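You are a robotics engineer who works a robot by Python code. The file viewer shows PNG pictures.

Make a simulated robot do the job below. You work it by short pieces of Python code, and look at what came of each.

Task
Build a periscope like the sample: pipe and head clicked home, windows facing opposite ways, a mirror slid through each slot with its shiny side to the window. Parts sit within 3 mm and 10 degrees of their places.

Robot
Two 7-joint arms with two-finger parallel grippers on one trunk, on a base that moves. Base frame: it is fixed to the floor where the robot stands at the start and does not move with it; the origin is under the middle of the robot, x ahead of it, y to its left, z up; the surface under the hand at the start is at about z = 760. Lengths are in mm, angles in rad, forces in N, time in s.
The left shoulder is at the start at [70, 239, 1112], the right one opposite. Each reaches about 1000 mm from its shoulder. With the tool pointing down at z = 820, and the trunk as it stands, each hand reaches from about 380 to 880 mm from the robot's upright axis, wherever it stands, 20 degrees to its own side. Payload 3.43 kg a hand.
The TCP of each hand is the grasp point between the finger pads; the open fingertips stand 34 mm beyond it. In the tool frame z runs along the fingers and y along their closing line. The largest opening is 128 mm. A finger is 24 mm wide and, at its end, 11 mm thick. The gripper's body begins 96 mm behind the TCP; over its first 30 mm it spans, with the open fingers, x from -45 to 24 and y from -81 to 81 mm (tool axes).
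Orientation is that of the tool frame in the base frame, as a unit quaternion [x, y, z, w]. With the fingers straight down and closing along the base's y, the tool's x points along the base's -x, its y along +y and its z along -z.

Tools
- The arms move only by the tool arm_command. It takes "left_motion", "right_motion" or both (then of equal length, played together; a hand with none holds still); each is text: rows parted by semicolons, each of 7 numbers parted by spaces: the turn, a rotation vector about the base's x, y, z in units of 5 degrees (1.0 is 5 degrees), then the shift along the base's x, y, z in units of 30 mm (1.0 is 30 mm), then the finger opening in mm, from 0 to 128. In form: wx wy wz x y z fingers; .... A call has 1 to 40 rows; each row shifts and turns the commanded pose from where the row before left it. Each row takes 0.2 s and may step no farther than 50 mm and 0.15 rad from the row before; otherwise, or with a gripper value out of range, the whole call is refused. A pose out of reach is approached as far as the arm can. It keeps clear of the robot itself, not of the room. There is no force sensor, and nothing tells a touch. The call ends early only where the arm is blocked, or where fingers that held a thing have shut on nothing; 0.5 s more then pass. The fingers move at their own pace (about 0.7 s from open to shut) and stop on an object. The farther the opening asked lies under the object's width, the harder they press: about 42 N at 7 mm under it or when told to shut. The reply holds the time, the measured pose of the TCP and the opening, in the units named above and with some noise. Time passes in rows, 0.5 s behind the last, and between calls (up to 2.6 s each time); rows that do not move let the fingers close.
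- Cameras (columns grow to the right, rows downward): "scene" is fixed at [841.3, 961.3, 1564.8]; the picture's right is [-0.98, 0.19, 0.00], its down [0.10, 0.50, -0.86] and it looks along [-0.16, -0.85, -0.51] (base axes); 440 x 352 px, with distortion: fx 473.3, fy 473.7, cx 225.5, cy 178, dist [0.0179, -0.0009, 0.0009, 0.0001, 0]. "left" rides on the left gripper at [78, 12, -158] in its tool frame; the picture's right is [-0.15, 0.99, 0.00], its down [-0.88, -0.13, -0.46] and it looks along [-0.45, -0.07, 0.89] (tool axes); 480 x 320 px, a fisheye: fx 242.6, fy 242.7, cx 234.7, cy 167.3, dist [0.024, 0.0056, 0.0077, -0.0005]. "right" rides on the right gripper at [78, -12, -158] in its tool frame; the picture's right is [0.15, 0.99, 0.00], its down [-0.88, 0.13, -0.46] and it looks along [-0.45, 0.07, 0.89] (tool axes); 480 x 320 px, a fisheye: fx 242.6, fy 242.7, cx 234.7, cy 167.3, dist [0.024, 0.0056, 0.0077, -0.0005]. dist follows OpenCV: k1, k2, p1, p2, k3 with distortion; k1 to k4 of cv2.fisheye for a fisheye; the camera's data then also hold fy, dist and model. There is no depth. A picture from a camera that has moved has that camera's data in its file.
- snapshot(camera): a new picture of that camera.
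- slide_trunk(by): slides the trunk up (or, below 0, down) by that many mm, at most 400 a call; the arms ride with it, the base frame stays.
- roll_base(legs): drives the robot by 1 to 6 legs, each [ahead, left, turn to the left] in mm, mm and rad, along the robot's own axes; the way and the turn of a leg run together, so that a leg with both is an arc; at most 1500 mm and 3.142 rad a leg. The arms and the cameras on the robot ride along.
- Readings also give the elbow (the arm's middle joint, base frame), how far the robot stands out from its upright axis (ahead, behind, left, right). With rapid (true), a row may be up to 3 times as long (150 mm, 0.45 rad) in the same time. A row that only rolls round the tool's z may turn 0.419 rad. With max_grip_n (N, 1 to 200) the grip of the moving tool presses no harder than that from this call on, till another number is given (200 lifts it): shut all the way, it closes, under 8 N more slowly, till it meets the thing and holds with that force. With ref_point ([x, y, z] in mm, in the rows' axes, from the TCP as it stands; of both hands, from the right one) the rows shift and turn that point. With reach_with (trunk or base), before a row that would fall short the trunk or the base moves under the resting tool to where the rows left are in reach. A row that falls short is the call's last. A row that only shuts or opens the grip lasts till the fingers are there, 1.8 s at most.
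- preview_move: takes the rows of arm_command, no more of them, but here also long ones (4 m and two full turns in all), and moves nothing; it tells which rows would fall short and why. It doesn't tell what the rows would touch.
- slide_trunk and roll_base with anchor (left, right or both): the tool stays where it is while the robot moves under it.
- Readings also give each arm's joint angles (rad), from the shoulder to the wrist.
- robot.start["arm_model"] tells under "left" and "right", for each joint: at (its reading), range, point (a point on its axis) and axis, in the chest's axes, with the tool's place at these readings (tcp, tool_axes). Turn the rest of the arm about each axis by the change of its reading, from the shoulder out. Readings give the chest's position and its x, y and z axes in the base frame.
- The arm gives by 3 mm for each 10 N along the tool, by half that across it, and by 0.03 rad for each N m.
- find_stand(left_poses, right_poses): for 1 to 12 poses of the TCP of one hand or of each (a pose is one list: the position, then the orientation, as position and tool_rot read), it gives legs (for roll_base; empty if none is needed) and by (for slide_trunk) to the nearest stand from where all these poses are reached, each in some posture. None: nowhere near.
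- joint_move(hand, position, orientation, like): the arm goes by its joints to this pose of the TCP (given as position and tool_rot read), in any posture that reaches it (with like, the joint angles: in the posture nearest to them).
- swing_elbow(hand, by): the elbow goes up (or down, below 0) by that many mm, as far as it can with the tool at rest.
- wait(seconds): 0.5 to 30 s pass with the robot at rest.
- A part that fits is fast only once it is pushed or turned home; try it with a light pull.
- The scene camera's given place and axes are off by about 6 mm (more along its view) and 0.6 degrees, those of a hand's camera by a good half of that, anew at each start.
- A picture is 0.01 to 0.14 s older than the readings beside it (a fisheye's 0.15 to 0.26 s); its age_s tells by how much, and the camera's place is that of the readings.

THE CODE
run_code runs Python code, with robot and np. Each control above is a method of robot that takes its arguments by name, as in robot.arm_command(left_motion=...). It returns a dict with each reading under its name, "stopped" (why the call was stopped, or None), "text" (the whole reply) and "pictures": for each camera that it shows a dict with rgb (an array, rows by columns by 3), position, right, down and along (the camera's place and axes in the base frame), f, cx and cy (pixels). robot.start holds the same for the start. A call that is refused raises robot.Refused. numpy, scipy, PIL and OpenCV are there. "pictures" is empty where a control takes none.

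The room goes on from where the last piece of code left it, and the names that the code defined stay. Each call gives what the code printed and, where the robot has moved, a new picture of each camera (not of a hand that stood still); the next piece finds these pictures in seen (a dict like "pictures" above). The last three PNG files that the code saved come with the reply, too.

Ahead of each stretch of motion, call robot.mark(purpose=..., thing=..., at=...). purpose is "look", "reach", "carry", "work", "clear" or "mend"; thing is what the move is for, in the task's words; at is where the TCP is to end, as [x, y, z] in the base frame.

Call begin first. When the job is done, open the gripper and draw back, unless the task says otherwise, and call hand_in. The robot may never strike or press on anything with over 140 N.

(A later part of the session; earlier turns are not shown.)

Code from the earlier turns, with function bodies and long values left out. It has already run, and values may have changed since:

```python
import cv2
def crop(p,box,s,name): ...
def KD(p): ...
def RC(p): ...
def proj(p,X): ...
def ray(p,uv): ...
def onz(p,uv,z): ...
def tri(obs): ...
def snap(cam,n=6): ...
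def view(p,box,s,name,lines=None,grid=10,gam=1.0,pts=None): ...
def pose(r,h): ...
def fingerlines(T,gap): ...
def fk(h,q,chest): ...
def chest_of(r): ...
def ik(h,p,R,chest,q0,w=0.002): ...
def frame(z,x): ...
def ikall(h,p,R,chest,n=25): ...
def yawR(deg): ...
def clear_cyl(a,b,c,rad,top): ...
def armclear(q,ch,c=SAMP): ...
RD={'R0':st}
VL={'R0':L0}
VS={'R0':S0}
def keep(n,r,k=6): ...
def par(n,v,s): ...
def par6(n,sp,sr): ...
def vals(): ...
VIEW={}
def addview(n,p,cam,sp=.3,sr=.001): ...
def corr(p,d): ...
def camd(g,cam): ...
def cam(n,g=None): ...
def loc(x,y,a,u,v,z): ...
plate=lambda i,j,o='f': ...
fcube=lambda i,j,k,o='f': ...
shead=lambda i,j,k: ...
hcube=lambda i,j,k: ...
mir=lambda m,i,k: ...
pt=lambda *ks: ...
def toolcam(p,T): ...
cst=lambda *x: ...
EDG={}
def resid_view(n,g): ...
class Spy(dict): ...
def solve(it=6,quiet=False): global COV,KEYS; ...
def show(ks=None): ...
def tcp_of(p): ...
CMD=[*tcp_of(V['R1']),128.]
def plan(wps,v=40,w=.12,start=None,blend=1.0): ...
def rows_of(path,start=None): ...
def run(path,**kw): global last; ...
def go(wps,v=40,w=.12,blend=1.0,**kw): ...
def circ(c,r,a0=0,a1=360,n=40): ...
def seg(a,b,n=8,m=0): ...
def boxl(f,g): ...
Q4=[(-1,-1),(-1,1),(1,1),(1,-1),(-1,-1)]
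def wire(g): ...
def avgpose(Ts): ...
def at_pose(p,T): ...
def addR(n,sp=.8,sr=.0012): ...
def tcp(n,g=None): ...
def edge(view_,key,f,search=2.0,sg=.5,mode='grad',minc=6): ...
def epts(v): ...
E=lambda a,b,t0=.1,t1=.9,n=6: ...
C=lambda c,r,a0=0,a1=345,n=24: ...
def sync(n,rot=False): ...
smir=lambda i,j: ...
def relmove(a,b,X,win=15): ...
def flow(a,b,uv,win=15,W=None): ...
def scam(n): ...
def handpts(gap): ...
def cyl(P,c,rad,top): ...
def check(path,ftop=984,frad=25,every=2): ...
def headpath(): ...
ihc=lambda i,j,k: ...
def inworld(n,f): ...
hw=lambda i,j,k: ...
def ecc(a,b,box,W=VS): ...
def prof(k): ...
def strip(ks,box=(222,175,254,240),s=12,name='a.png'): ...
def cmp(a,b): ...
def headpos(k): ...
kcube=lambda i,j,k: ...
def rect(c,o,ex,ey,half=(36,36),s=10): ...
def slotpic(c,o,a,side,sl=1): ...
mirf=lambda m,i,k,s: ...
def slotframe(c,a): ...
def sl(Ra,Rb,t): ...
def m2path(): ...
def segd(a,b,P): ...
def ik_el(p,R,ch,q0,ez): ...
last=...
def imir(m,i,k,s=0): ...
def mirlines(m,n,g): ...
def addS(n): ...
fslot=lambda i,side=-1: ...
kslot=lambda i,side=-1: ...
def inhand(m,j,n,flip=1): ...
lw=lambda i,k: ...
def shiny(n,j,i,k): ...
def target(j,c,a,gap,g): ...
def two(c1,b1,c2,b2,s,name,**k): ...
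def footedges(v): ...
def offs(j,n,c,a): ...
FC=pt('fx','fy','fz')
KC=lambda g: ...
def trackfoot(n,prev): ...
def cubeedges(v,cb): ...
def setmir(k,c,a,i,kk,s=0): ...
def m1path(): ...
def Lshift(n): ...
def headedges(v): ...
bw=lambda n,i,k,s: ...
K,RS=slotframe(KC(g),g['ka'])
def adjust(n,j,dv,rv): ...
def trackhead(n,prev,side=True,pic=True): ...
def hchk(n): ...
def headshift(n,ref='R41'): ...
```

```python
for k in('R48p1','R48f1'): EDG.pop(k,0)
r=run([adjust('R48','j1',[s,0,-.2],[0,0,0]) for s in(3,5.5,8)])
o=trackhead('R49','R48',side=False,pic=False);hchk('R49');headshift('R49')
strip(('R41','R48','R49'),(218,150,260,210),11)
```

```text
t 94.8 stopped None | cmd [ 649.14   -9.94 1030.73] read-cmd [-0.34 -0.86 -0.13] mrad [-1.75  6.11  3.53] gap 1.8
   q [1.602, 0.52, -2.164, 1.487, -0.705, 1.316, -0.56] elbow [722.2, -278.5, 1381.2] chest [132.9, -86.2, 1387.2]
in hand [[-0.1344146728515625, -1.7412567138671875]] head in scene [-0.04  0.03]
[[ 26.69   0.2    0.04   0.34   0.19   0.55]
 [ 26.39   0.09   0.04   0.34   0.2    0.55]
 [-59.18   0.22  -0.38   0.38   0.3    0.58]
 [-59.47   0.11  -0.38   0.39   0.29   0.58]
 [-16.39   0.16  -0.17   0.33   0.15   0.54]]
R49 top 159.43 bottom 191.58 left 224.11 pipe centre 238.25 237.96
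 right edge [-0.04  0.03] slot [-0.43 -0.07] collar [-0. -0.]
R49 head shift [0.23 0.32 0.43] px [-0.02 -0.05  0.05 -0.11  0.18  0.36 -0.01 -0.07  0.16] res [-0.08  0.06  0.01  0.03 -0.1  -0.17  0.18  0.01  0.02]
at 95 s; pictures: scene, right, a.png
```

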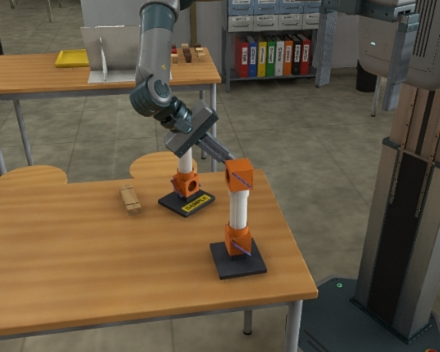

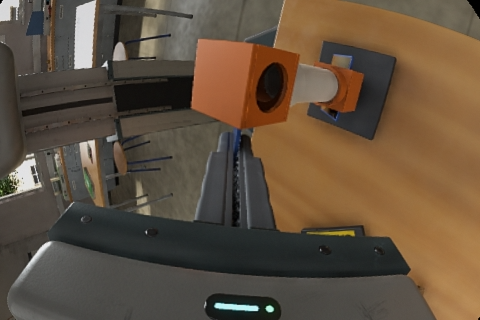

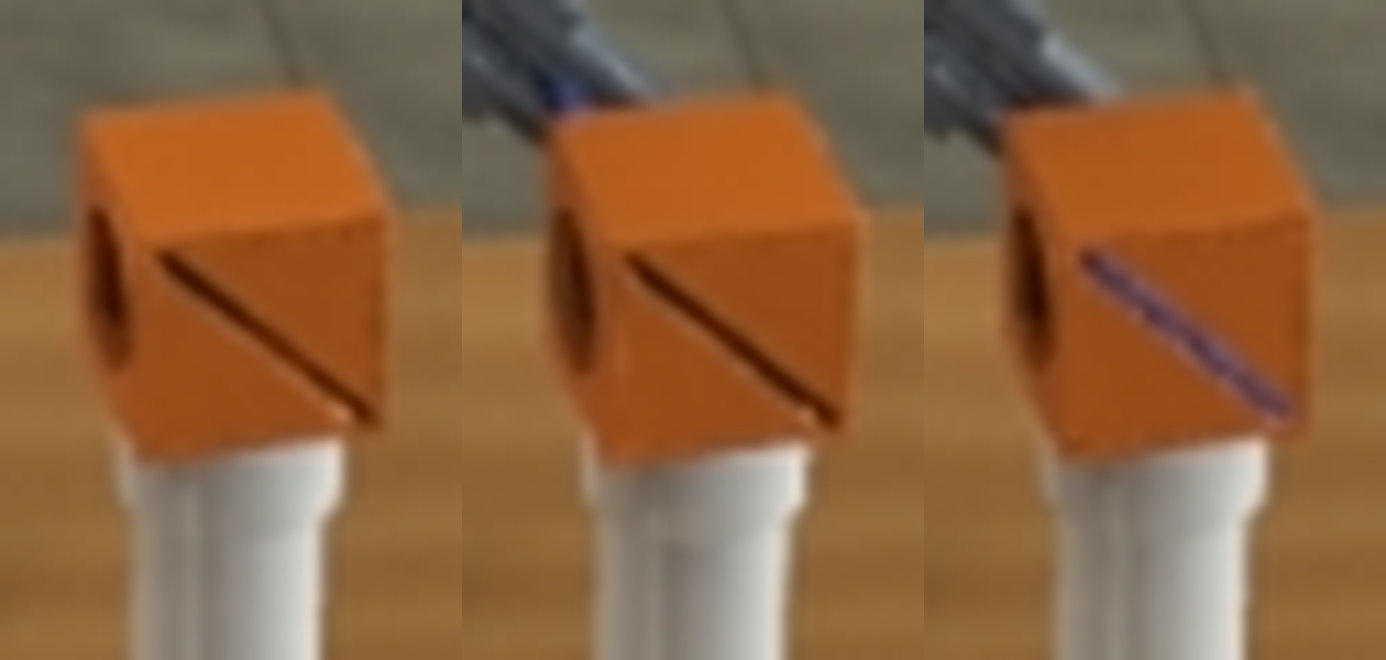

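```python
D=-o[4,0]-.3
r=run([adjust('R49','j1',[s*D,-.15*s,0],[0,0,0]) for s in(.2,.45,.7,.88,1)])
def gshift(a,b,W,box):
    A,B=[cv2.GaussianBlur(cv2.cvtColor(W[k]['rgb'],cv2.COLOR_RGB2GRAY).astype(np.float32),(0,0),.8) for k in(a,b)]
    m=np.zeros(A.shape,np.uint8)
    for bx in box: m[bx[1]:bx[3],bx[0]:bx[2]]=1
    return cv2.findTransformECC(A,B,np.eye(2,3,dtype=np.float32),cv2.MOTION_TRANSLATION,(3,60,1e-7),m,1)[1][:,2]
np.set_printoptions(precision=3)
for ref,ns in(('R9',('R4','R5','R6','R7','R8','R9')),('R16',('R12','R13','R14','R15','R16','R17','R18','R19','R20','R21','R22','R23','R24','R25','R26','R27'))):
    for n in ns:
        r_=RD[n];f=fk('right',r_['right_joint angles'],chest_of(RD['R9']))[0]
        print(n,'left cam',gshift(ref,n,VL,[(175,45,295,205),(370,20,470,150)]),'left hand in scene',gshift(ref,n,VS,[(375,5,435,85)]),'fk',f.round(1),'read',r_['right_position'])
np.set_printoptions(precision=2)
```

```text
t 96.3 stopped None | cmd [ 648.38    6.13 1030.84] read-cmd [-0.98 -3.53 -0.54] mrad [-0.68  6.13  6.15] gap 1.8
   q [1.593, 0.489, -2.152, 1.459, -0.696, 1.323, -0.552] elbow [723.5, -264.6, 1378.3] chest [132.1, -87.3, 1387.8]
R4 left cam [-0.006 -0.012] left hand in scene [-0.097 -0.299] fk [ 626.8   43.3 1014.9] read [630.7, 43.4, 1013.1]
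R5 left cam [ 0.017 -0.049] left hand in scene [-0.23  -0.529] fk [627.3  45.2 981.4] read [631.3, 46.1, 979.1]
R6 left cam [0.007 0.047] left hand in scene [ 0.547 -0.698] fk [628.2  46.  979.8] read [631.4, 46.1, 979.0]
R7 left cam [0.063 0.119] left hand in scene [ 0.002 -0.062] fk [627.   45.8 980.4] read [631.4, 46.1, 979.0]
R8 left cam [ 0.023 -0.057] left hand in scene [-0.34   0.104] fk [626.8  44.9 981.9] read [631.5, 46.1, 979.0]
R9 left cam [-0. -0.] left hand in scene [-0. -0.] fk [625.8  44.3 981.5] read [628.9, 45.2, 978.1]
R12 left cam [0.008 0.042] left hand in scene [0.106 0.117] fk [ 627.8   46.  1058.9] read [629.6, 48.1, 1054.8]
R13 left cam [0.005 0.004] left hand in scene [-0.039  0.112] fk [ 627.3   44.2 1025.1] read [631.6, 45.6, 1020.7]
R14 left cam [-0.016  0.144] left hand in scene [ 0.786 -0.375] fk [ 629.    44.9 1021.3] read [630.6, 45.5, 1018.8]
R15 left cam [-0.024 -0.041] left hand in scene [-0.054  0.082] fk [ 627.4   44.  1025. ] read [631.4, 45.2, 1021.5]
R16 left cam [0. 0.] left hand in scene [-0. -0.] fk [ 627.    43.8 1028.5] read [631.2, 45.0, 1025.0]
R17 left cam [-0.016  0.045] left hand in scene [-0.017  0.086] fk [ 626.3   44.2 1047.8] read [630.8, 43.9, 1043.8]
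R18 left cam [0.013 0.032] left hand in scene [ 0.465 -0.354] fk [ 628.5   45.  1021.5] read [631.1, 45.7, 1020.2]
R19 left cam [-0.029 -0.011] left hand in scene [ 0.048 -0.011] fk [ 626.9   45.1 1025.6] read [630.0, 45.4, 1021.6]
R20 left cam [ 0.017 -0.004] left hand in scene [-0.007  0.029] fk [ 626.8   43.8 1028.2] read [630.1, 45.8, 1024.4]
R21 left cam [0.022 0.036] left hand in scene [0.101 0.032] fk [ 627.4   44.3 1023.9] read [631.7, 46.1, 1019.3]
R22 left cam [-0.026  0.088] left hand in scene [ 0.395 -0.157] fk [ 627.3   44.3 1022.1] read [629.1, 45.4, 1019.9]
R23 left cam [-0.023  0.063] left hand in scene [-0.115  0.113] fk [ 626.2   44.4 1023.3] read [629.1, 45.4, 1019.9]
R24 left cam [ 0.003 -0.013] left hand in scene [ 0.248 -0.154] fk [ 625.9   43.6 1024.5] read [629.2, 45.6, 1021.5]
R25 left cam [0.01  0.046] left hand in scene [ 0.59  -0.265] fk [ 628.1   44.3 1021.5] read [629.9, 45.4, 1019.8]
R26 left cam [0.001 0.158] left hand in scene [0.369 0.068] fk [ 627.4   44.5 1022.6] read [630.0, 45.4, 1019.8]
R27 left cam [-0.016  0.02 ] left hand in scene [ 0.278 -0.216] fk [ 627.7   43.9 1020.2] read [630.2, 47.5, 1017.6]
at 96 s; pictures: scene, right
```

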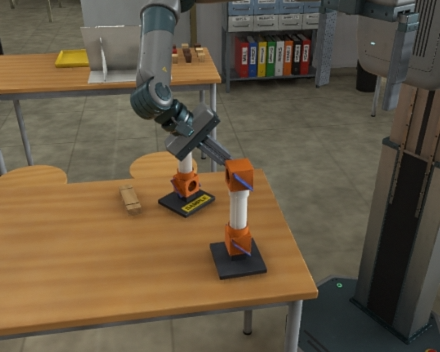

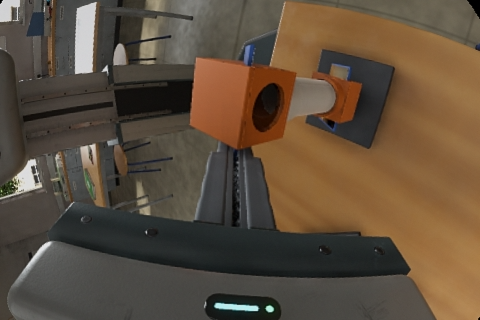

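```python
o=trackhead('R50','R49',side=False,pic=False);hchk('R50');headshift('R50');g=vals()
view(cam('R50'),(175,25,375,175),7,'b.png',gam=.7,lines=boxl(kcube,g),pts=epts('R50'))
strip(('R41','R49','R50'),(218,150,260,210),11)
for n in('R45','R46','R47','R48','R49','R50'): print(n,gshift('R44',n,VS,[(375,5,435,85)]))
for n in('R33','R34','R35','R36','R37','R38','R39','R40'): print(n,gshift('R32',n,VS,[(375,5,435,85)]))
```

```text
in hand [[2.3597259521484375, 7.6257171630859375]] head in scene [ 0.24 -0.07]
[[ 42.46   0.03   0.86   0.37   0.2    0.55]
 [ 42.1   -0.12   0.86   0.37   0.22   0.55]
 [-43.39   0.21   0.33   0.41   0.28   0.57]
 [-43.76   0.06   0.33   0.41   0.28   0.57]
 [ -0.65   0.05   0.6    0.36   0.14   0.54]]
R50 top 159.42 bottom 191.38 left 224.06 pipe centre 238.31 237.99
 right edge [ 0.56 -0.09] slot [ -1.06 -12.47] collar [0.03 0.43]
R50 head shift [0.24 0.86 0.73] px [ 0.05 -0.08 -0.05 -0.19  0.18  0.33 -0.01 -0.07  0.58] res [-0.15  0.04  0.06  0.12 -0.14 -0.05  0.24 -0.16 -0.2 ]
R45 [0.01 0.03]
R46 [0.05 0.1 ]
R47 [0.19 0.25]
R48 [0.17 0.22]
R49 [0.06 0.2 ]
R50 [-0.14  0.05]
R33 [-0.42 -0.53]
R34 [-0.26  0.03]
R35 [-0.01 -0.04]
R36 [0.05 0.01]
R37 [0.08 0.04]
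R38 [0.17 0.07]
R39 [0.23 0.13]
R40 [0.2  0.07]
at 97 s; pictures: b.png, a.png
```

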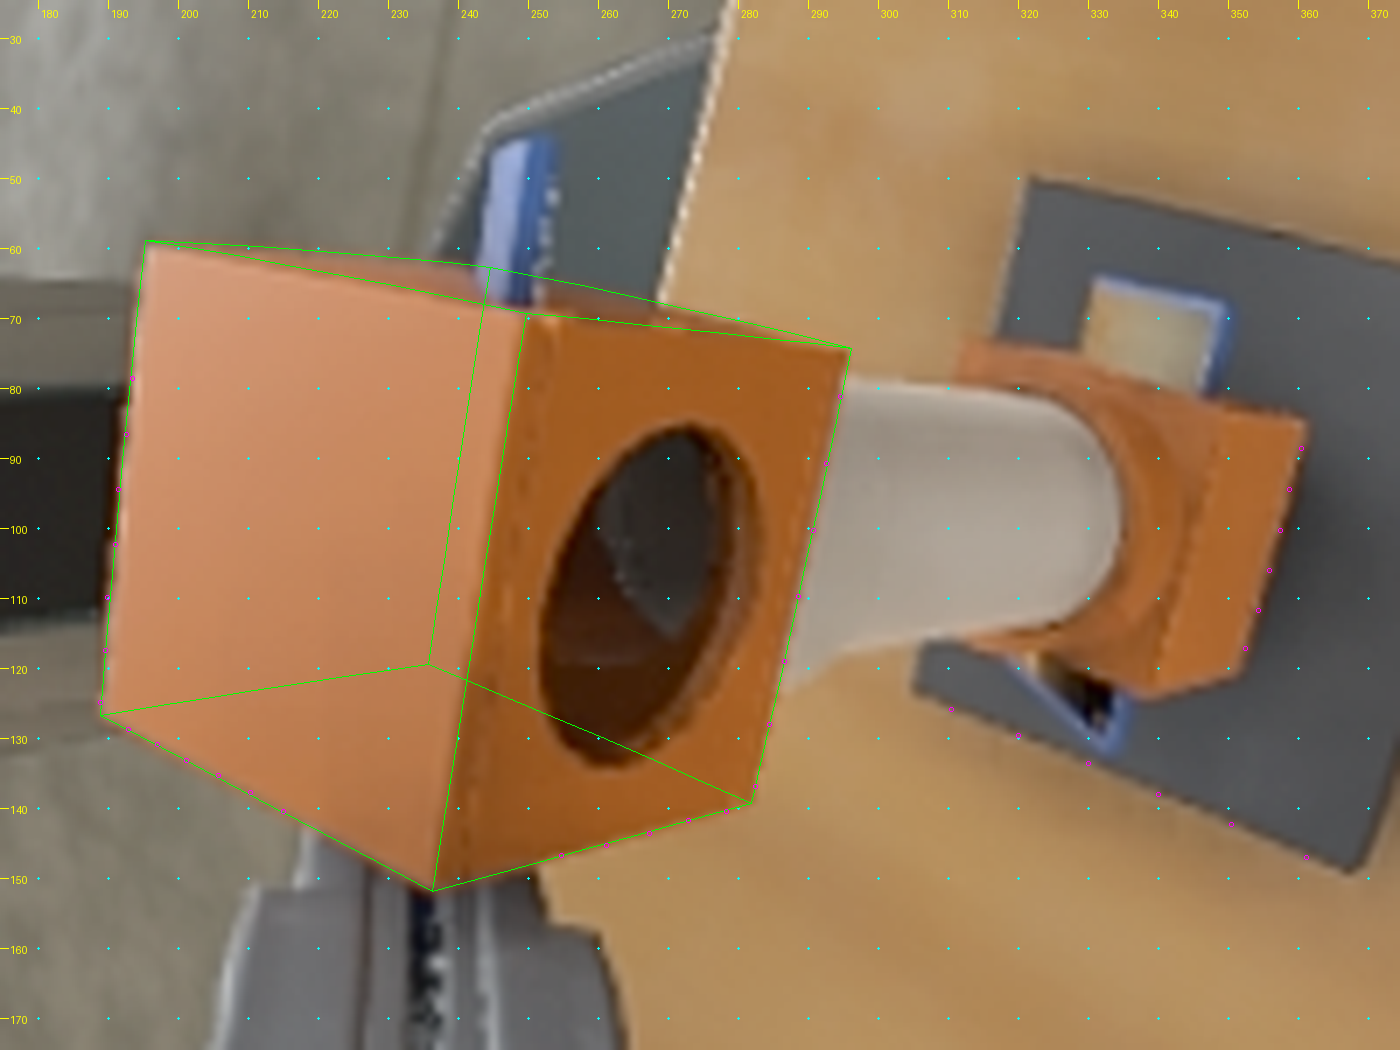

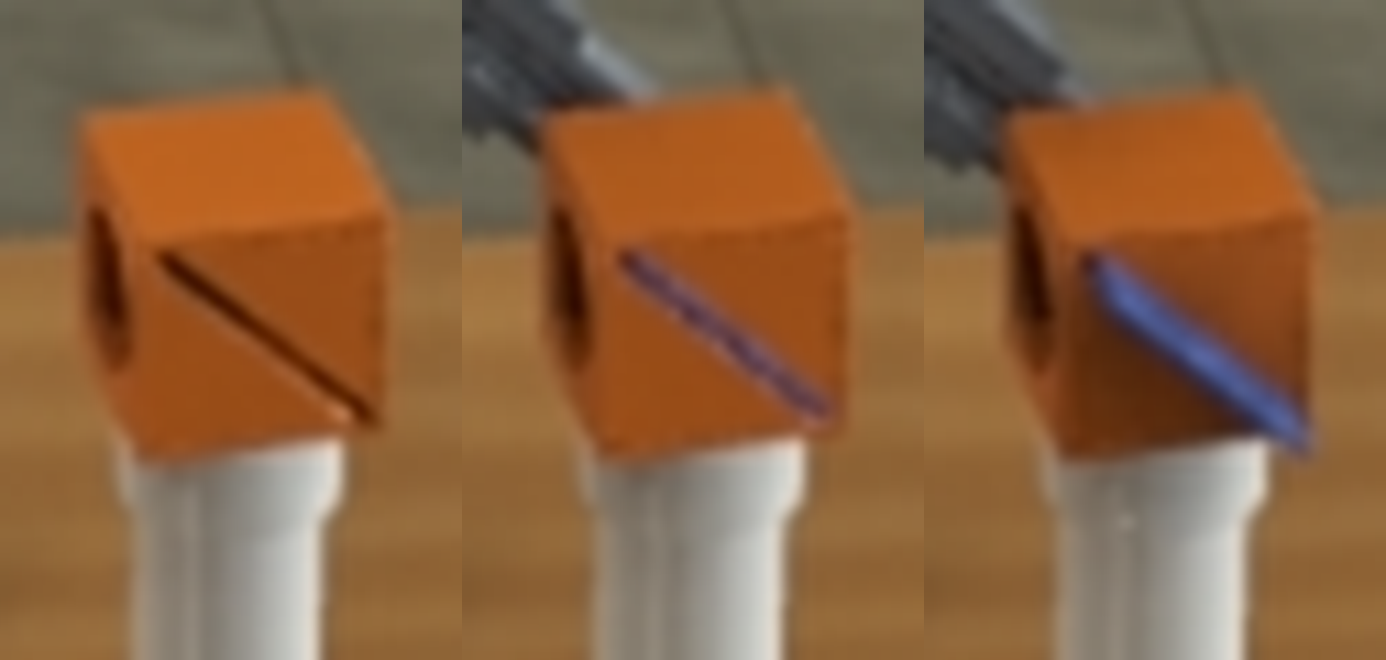

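```python
robot.mark(purpose='work',thing='pipe',at=(CMD[0]+RS@[0,0,2]).tolist())
r=run([adjust('R50','j1',[0,0,s],[0,0,0]) for s in(1.1,2.1)])
```

```text
t 97.4 stopped None | cmd [ 646.89    6.07 1029.36] read-cmd [ 0.41 -2.97  0.94] mrad [1.39 6.7  3.8 ] gap 1.8
   q [1.593, 0.489, -2.15, 1.459, -0.696, 1.321, -0.55] elbow [723.5, -264.6, 1378.3] chest [132.1, -87.2, 1387.9]
at 97 s; pictures: scene
```

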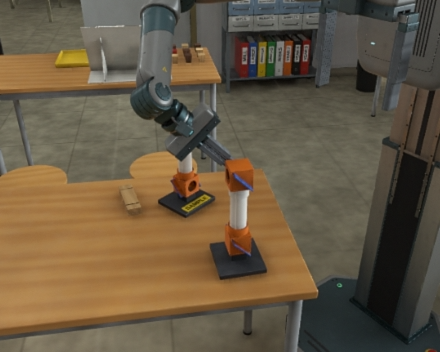

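```python
o=trackhead('R51','R50',side=False,pic=False)
def mv(a,b):
    print(a,b,'head',ecc(a,b,(226,164,257,196)),'top right',ecc(a,b,(238,154,258,172)),'left cam head',ecc(a,b,(103,110,130,143),VL),'plate',ecc(a,b,(155,108,172,126),VL),'trunk',gshift(a,b,VS,[(375,5,435,85)]));headpos(a);headpos(b)
mv('R50','R51');print('hand',ecc('R50','R51',(168,105,222,155)))
```

```text
in hand [[2.90277099609375, 8.48992919921875]] head in scene [ 0.25 -0.1 ]
[[ 42.71   0.     0.74   0.37   0.2    0.55]
 [ 42.44  -0.14   0.74   0.37   0.22   0.55]
 [-43.14   0.18   0.34   0.41   0.28   0.57]
 [-43.41   0.04   0.34   0.41   0.28   0.57]
 [ -0.35   0.02   0.54   0.36   0.14   0.54]]
R50 R51 head [0.01 0.  ] top right [ 0.   -0.01] left cam head [-0.04 -0.01] plate [-0.04  0.01] trunk [ 0.04 -0.01]
R50 top 159.42 bottom 191.38 left 224.06 pipe centre 238.31 237.99
R51 top 159.42 bottom 191.37 left 224.09 pipe centre 238.28 238.00
hand [0.04 0.03]
at 97 s; pictures: none, as the robot has not moved
```

```python
r=run([adjust('R51','j1',[0,0,s],[0,0,0]) for s in(1.1,2.2)])
```

```text
t 97.9 stopped None | cmd [ 645.34    6.01 1027.8 ] read-cmd [ 1.26 -2.51  3.1 ] mrad [2.2  4.86 1.94] gap 1.8
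   q [1.592, 0.49, -2.149, 1.461, -0.696, 1.319, -0.55] elbow [720.7, -266.7, 1378.6] chest [132.2, -87.3, 1387.9]
at 98 s; pictures: scene
```

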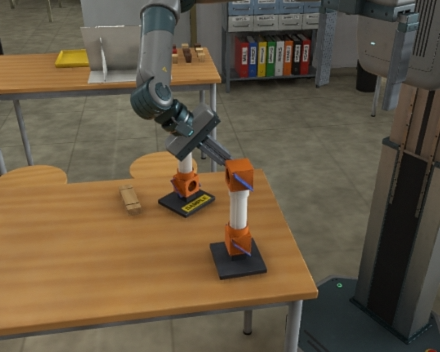

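```python
o=trackhead('R52','R51',side=False,pic=False)
mv('R50','R52');print('hand',ecc('R50','R52',(168,105,222,155)),'elbow',ecc('R50','R52',(135,10,185,70)))
```

```text
in hand [[-2.549774169921875, 14.309661865234375]] head in scene [ 0.28 -0.15]
[[ 43.17  -0.08   0.73   0.37   0.2    0.55]
 [ 43.13  -0.23   0.73   0.37   0.22   0.55]
 [-42.68   0.04   0.68   0.41   0.28   0.57]
 [-42.72  -0.12   0.68   0.41   0.28   0.57]
 [  0.22  -0.1    0.71   0.36   0.14   0.54]]
R50 R52 head [ 0.02 -0.02] top right [ 0.01 -0.02] left cam head [-0.01  0.01] plate [0.   0.01] trunk [-0.1 -0. ]
R50 top 159.42 bottom 191.38 left 224.06 pipe centre 238.31 237.99
R52 top 159.39 bottom 191.30 left 224.13 pipe centre 238.29 237.98
hand [ 0.13 -0.01] elbow [0.04 0.05]
at 99 s; pictures: none, as the robot has not moved
```

```python
robot.mark(purpose='clear',thing='second mirror',at=[765,-35,1140])
a=adjust('R52','j1',[-.3,0,-1.8],[0,0,0]);b=adjust('R52','j1',[-.7,0,-3.2],[0,0,0])
r=run([a,b,(b[0],b[1],26)])
```

```text
t 99.8 stopped None | cmd [ 647.63    5.4  1030.06] read-cmd [-1.53 -0.7  -1.16] mrad [-1.7   0.32 -4.06] gap 25.9
   q [1.592, 0.492, -2.152, 1.468, -0.702, 1.309, -0.545] elbow [720.7, -266.7, 1378.6] chest [132.5, -85.8, 1387.4]
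at 100 s; pictures: scene, right
```

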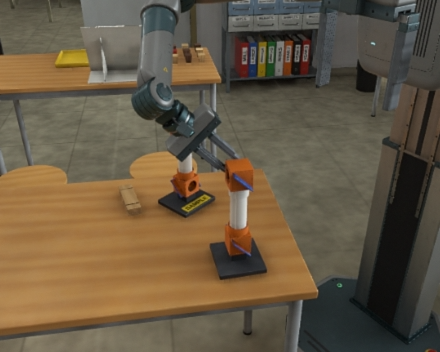

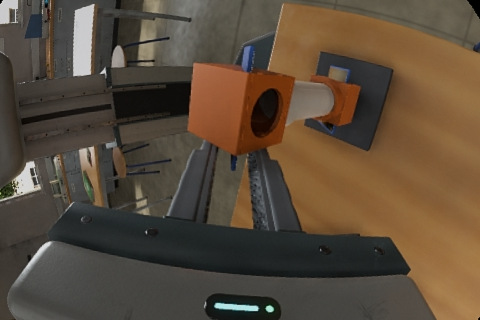

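```python
o=trackhead('R53','R52',side=False,pic=False);mv('R52','R53');g=vals()
ML=lambda k,c,a:[seg(setmir(k,c,a,*p)(g),setmir(k,c,a,*q)(g)) for p,q in zip(Q4,Q4[1:])]
view(cam('R53'),(180,30,375,180),7,'b.png',gam=.7,lines=ML('n1',KC,'ka')+ML('n2',FC,'fa'))
two(cam('R53'),(225,30,275,80),cam('R53'),(210,130,260,180),14,'a.png',gam=.6)
```

```text
no edge c5
no edge c6
in hand [[16.46710205078125, 91.18519592285156]] head in scene [ 0.16 -0.04]
[[ 44.35   0.98   2.92   0.37   0.2    0.54]
 [ 44.3    1.17   2.92   0.37   0.22   0.54]
 [-41.48   0.76   2.85   0.41   0.28   0.56]
 [-41.53   0.95   2.85   0.41   0.28   0.56]
 [  1.41   0.97   2.88   0.36   0.14   0.53]]
R52 R53 head [-0.11  0.09] top right [0.12 0.2 ] left cam head [-0.54  0.05] plate [-0.33 -0.05] trunk [0.44 0.1 ]
R52 top 159.39 bottom 191.30 left 224.13 pipe centre 238.29 237.98
R53 top 159.38 bottom 191.32 left 223.68 pipe centre 238.23 237.97
at 100 s; pictures: b.png, a.png
```

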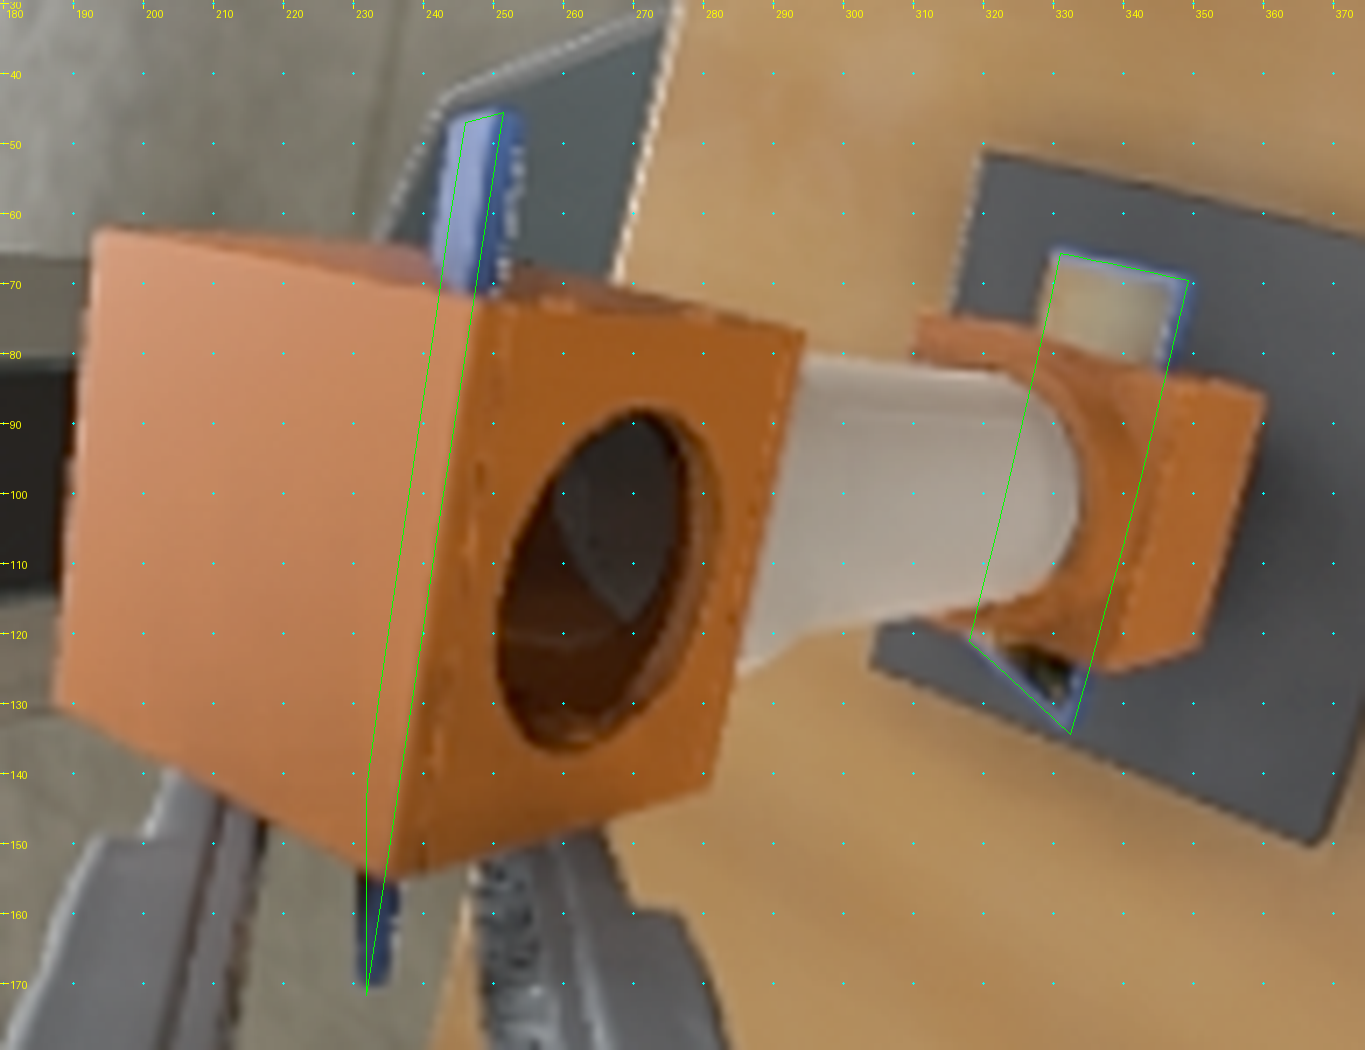

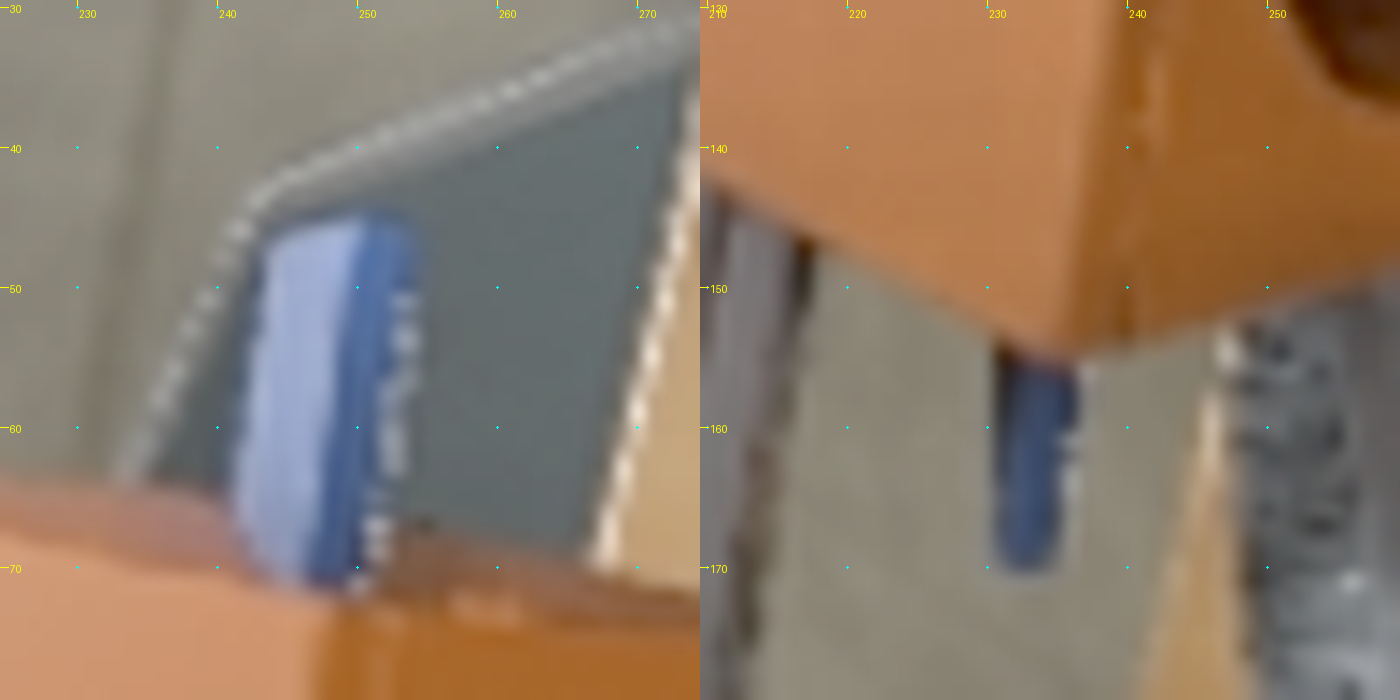

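```python
p0=CMD[0].copy();R0_=CMD[1].copy()
path=plan([(p0+RS@[-22,0,-25],R0_,34),((750,-40,1135),R0_,70)],v=35,blend=.6)
robot.mark(purpose='clear',thing='periscope',at=[750,-40,1135])
r=run(path)
```

```text
t 101.7 stopped None | cmd [ 750.  -40. 1135.] read-cmd [-1.3 -1.2 -2.3] mrad [3.86 1.75 5.87] gap 69.8
   q [1.716, 0.55, -2.119, 1.234, -0.651, 1.644, -0.681] elbow [719.7, -293.8, 1427.9] chest [133.2, -86.1, 1388.6]
at 102 s; pictures: scene, right
```

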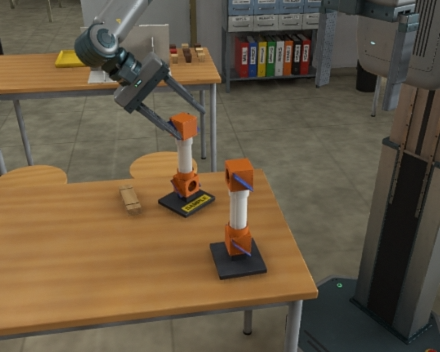

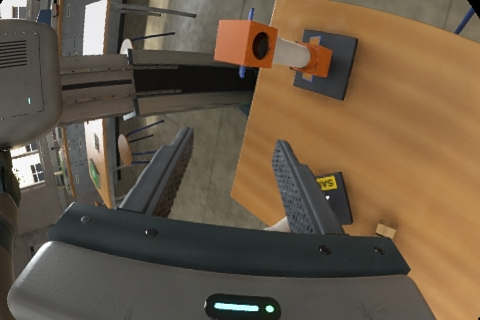

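```python
keep('R54',last,14);addR('R54',2,.002);addS('R54');g=vals()
for k in('R10','R24','R41','R54'): prof(k)
for k in('R24','R41','R54'): headpos(k)
headshift('R54');print('top',ecc('R41','R54',(221,154,256,169)),'collar',ecc('R41','R54',(224,194,252,206)))
print('sample',ecc('R1','R54',(155,108,218,220)),'foot plate',ecc('R1','R54',(210,262,270,282)))
view(cam('R54'),(190,0,400,140),7,'a.png',gam=.7,lines=ML('n1',KC,'ka')+ML('n2',FC,'fa')+boxl(kcube,g))
view(cam('R54'),(190,0,400,140),7,'b.png',gam=.7)
view(cam('SR54'),(100,100,290,290),6,'c.png',grid=0)
```

```text
R10 L [4.73 4.61 4.49 4.44 4.42 4.42 4.26 4.01 3.79 3.7  3.69 3.67] R [5.93 5.99 5.99 5.96 5.92 5.91 5.8  5.6  5.35 5.11 5.   4.94]
R24 L [2.5  2.79 3.14 3.54 4.01 4.06 3.96 3.79 3.6  3.57 3.59 3.59] R [6.98 6.85 6.8  6.66 6.53 6.22 5.82 5.62 5.39 5.19 5.07 5.01]
R41 L [2.28 2.56 2.85 3.25 3.75 4.04 4.07 3.93 3.7  3.6  3.58 3.56] R [1.7  2.69 4.48 5.48 5.86 5.9  5.84 5.68 5.4  5.11 4.98 4.91]
R54 L [2.34 2.63 2.92 3.37 3.92 4.12 4.09 3.91 3.68 3.58 3.57 3.56] R [8.01 6.62 6.33 6.19 6.01 5.92 5.84 5.67 5.37 5.08 4.97 4.92]
R24 top 159.37 bottom 190.98 left 224.06 pipe centre 238.32 238.06
R41 top 159.63 bottom 191.58 left 223.97 pipe centre 238.23 237.96
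R54 top 159.74 bottom 191.35 left 223.95 pipe centre 238.22 237.98
R54 head shift [0.28 0.66 0.73] px [-0.03  0.    0.03 -0.17 -0.    0.56  0.23 -0.37  0.01] res [-0.11 -0.03  0.01  0.06  0.06 -0.28  0.01  0.22  0.31]
top [0.04 0.09] collar [ 0.02 -0.07]
sample [ 0.01 -0.02] foot plate [0.11 0.06]
at 102 s; pictures: a.png, b.png, c.png
```

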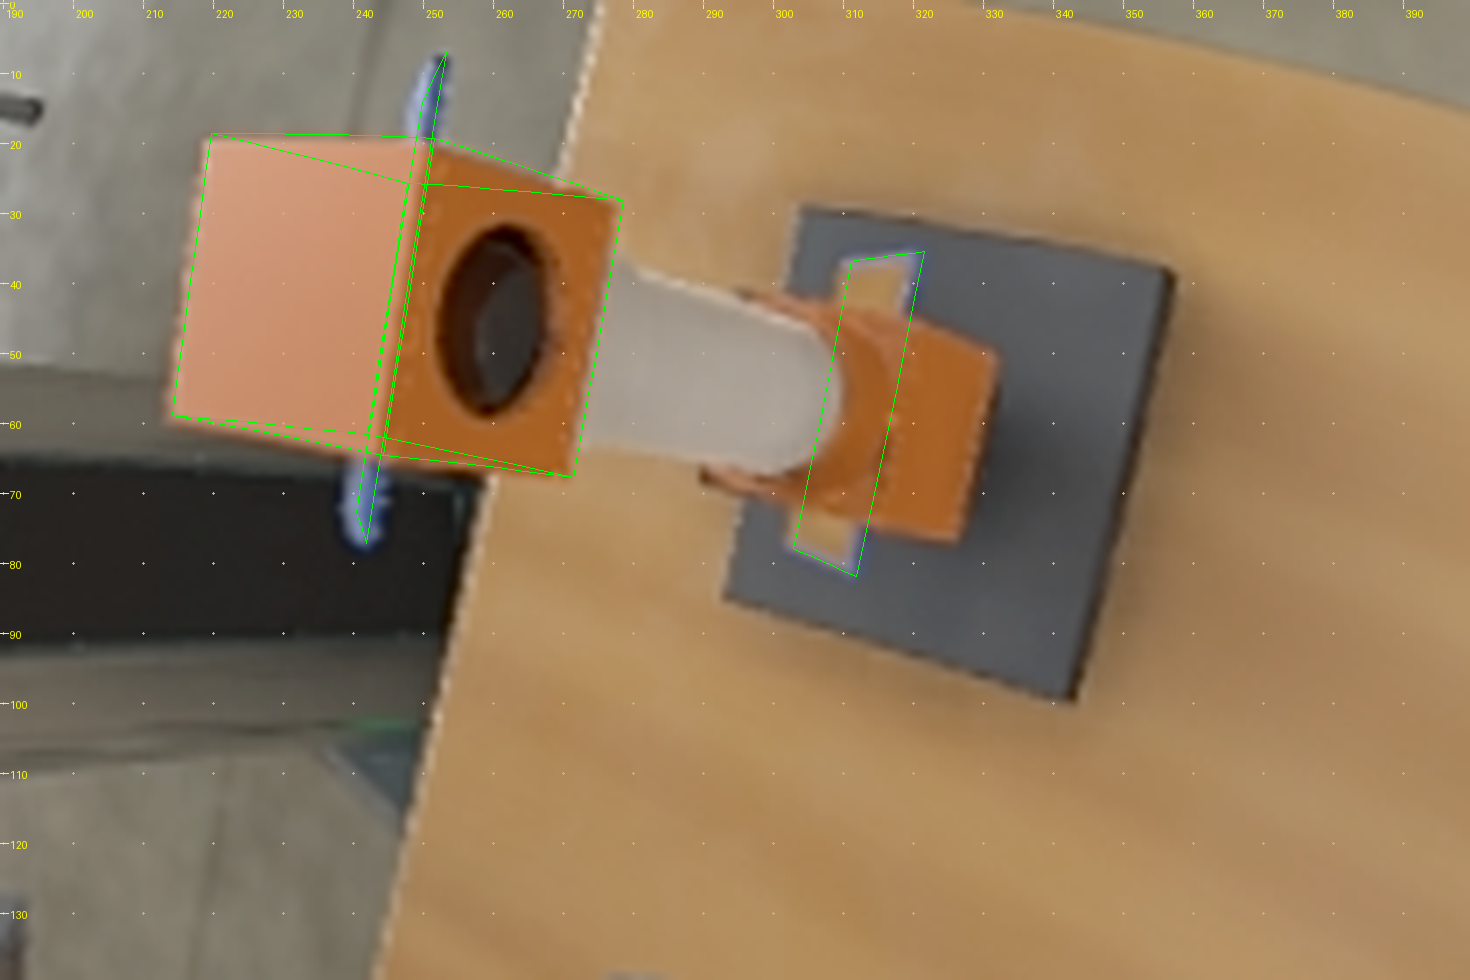

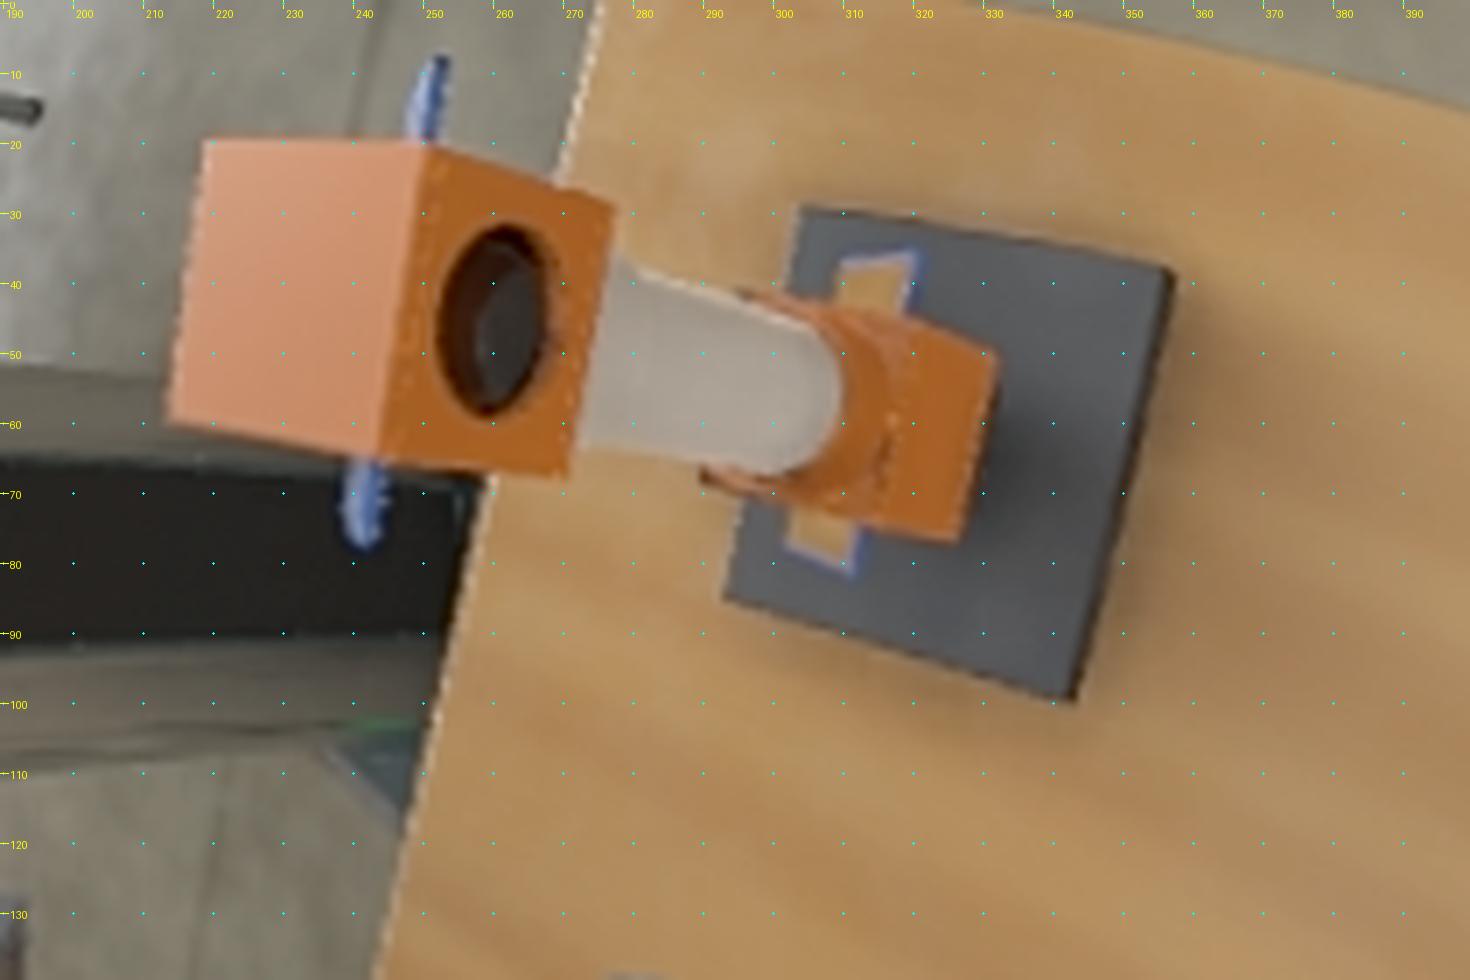

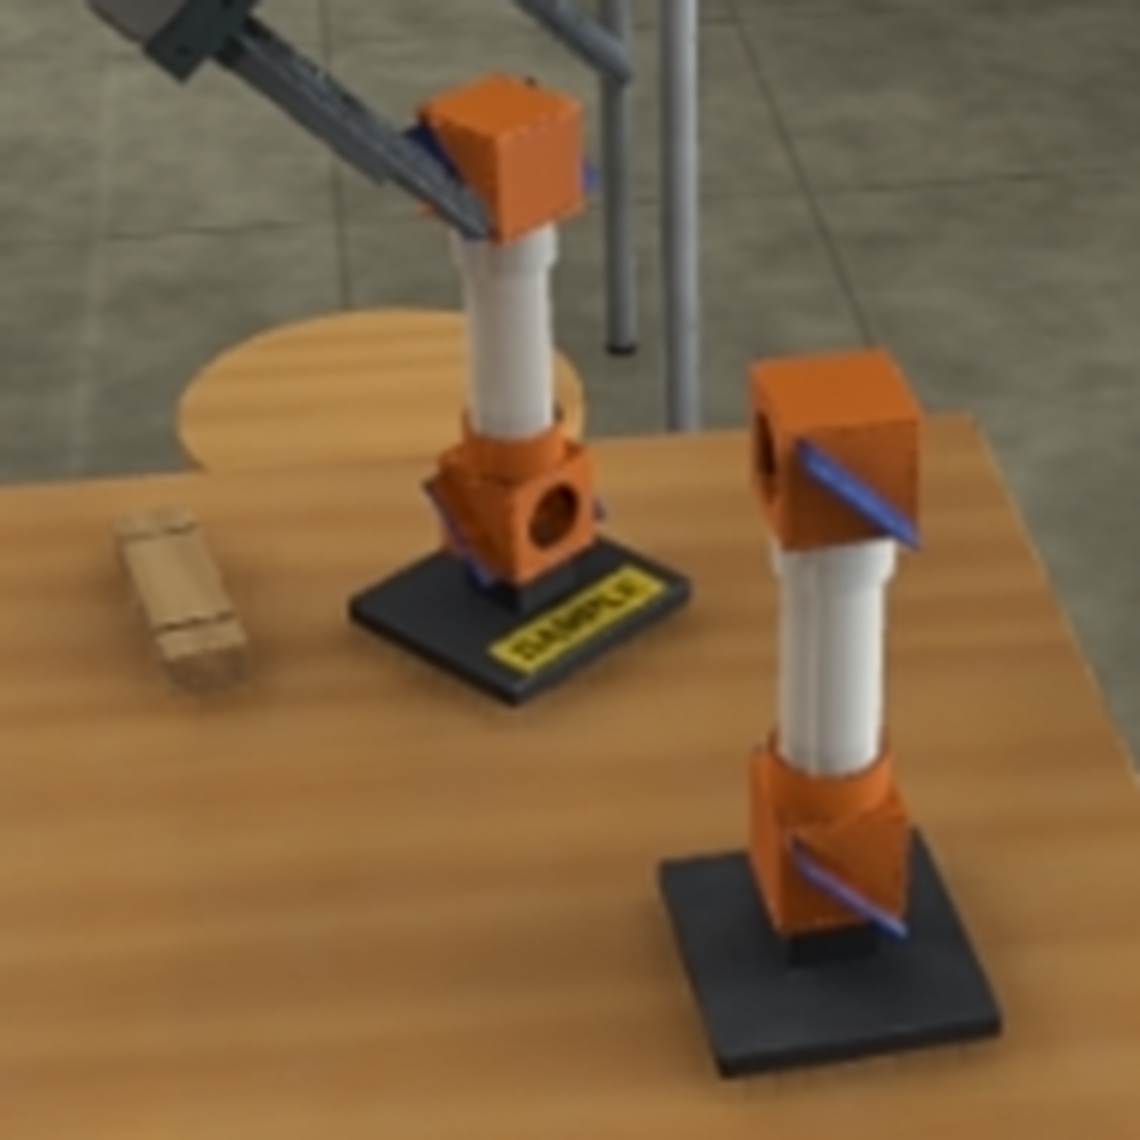

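Request:
hand_in()

```text
Handed in.
```

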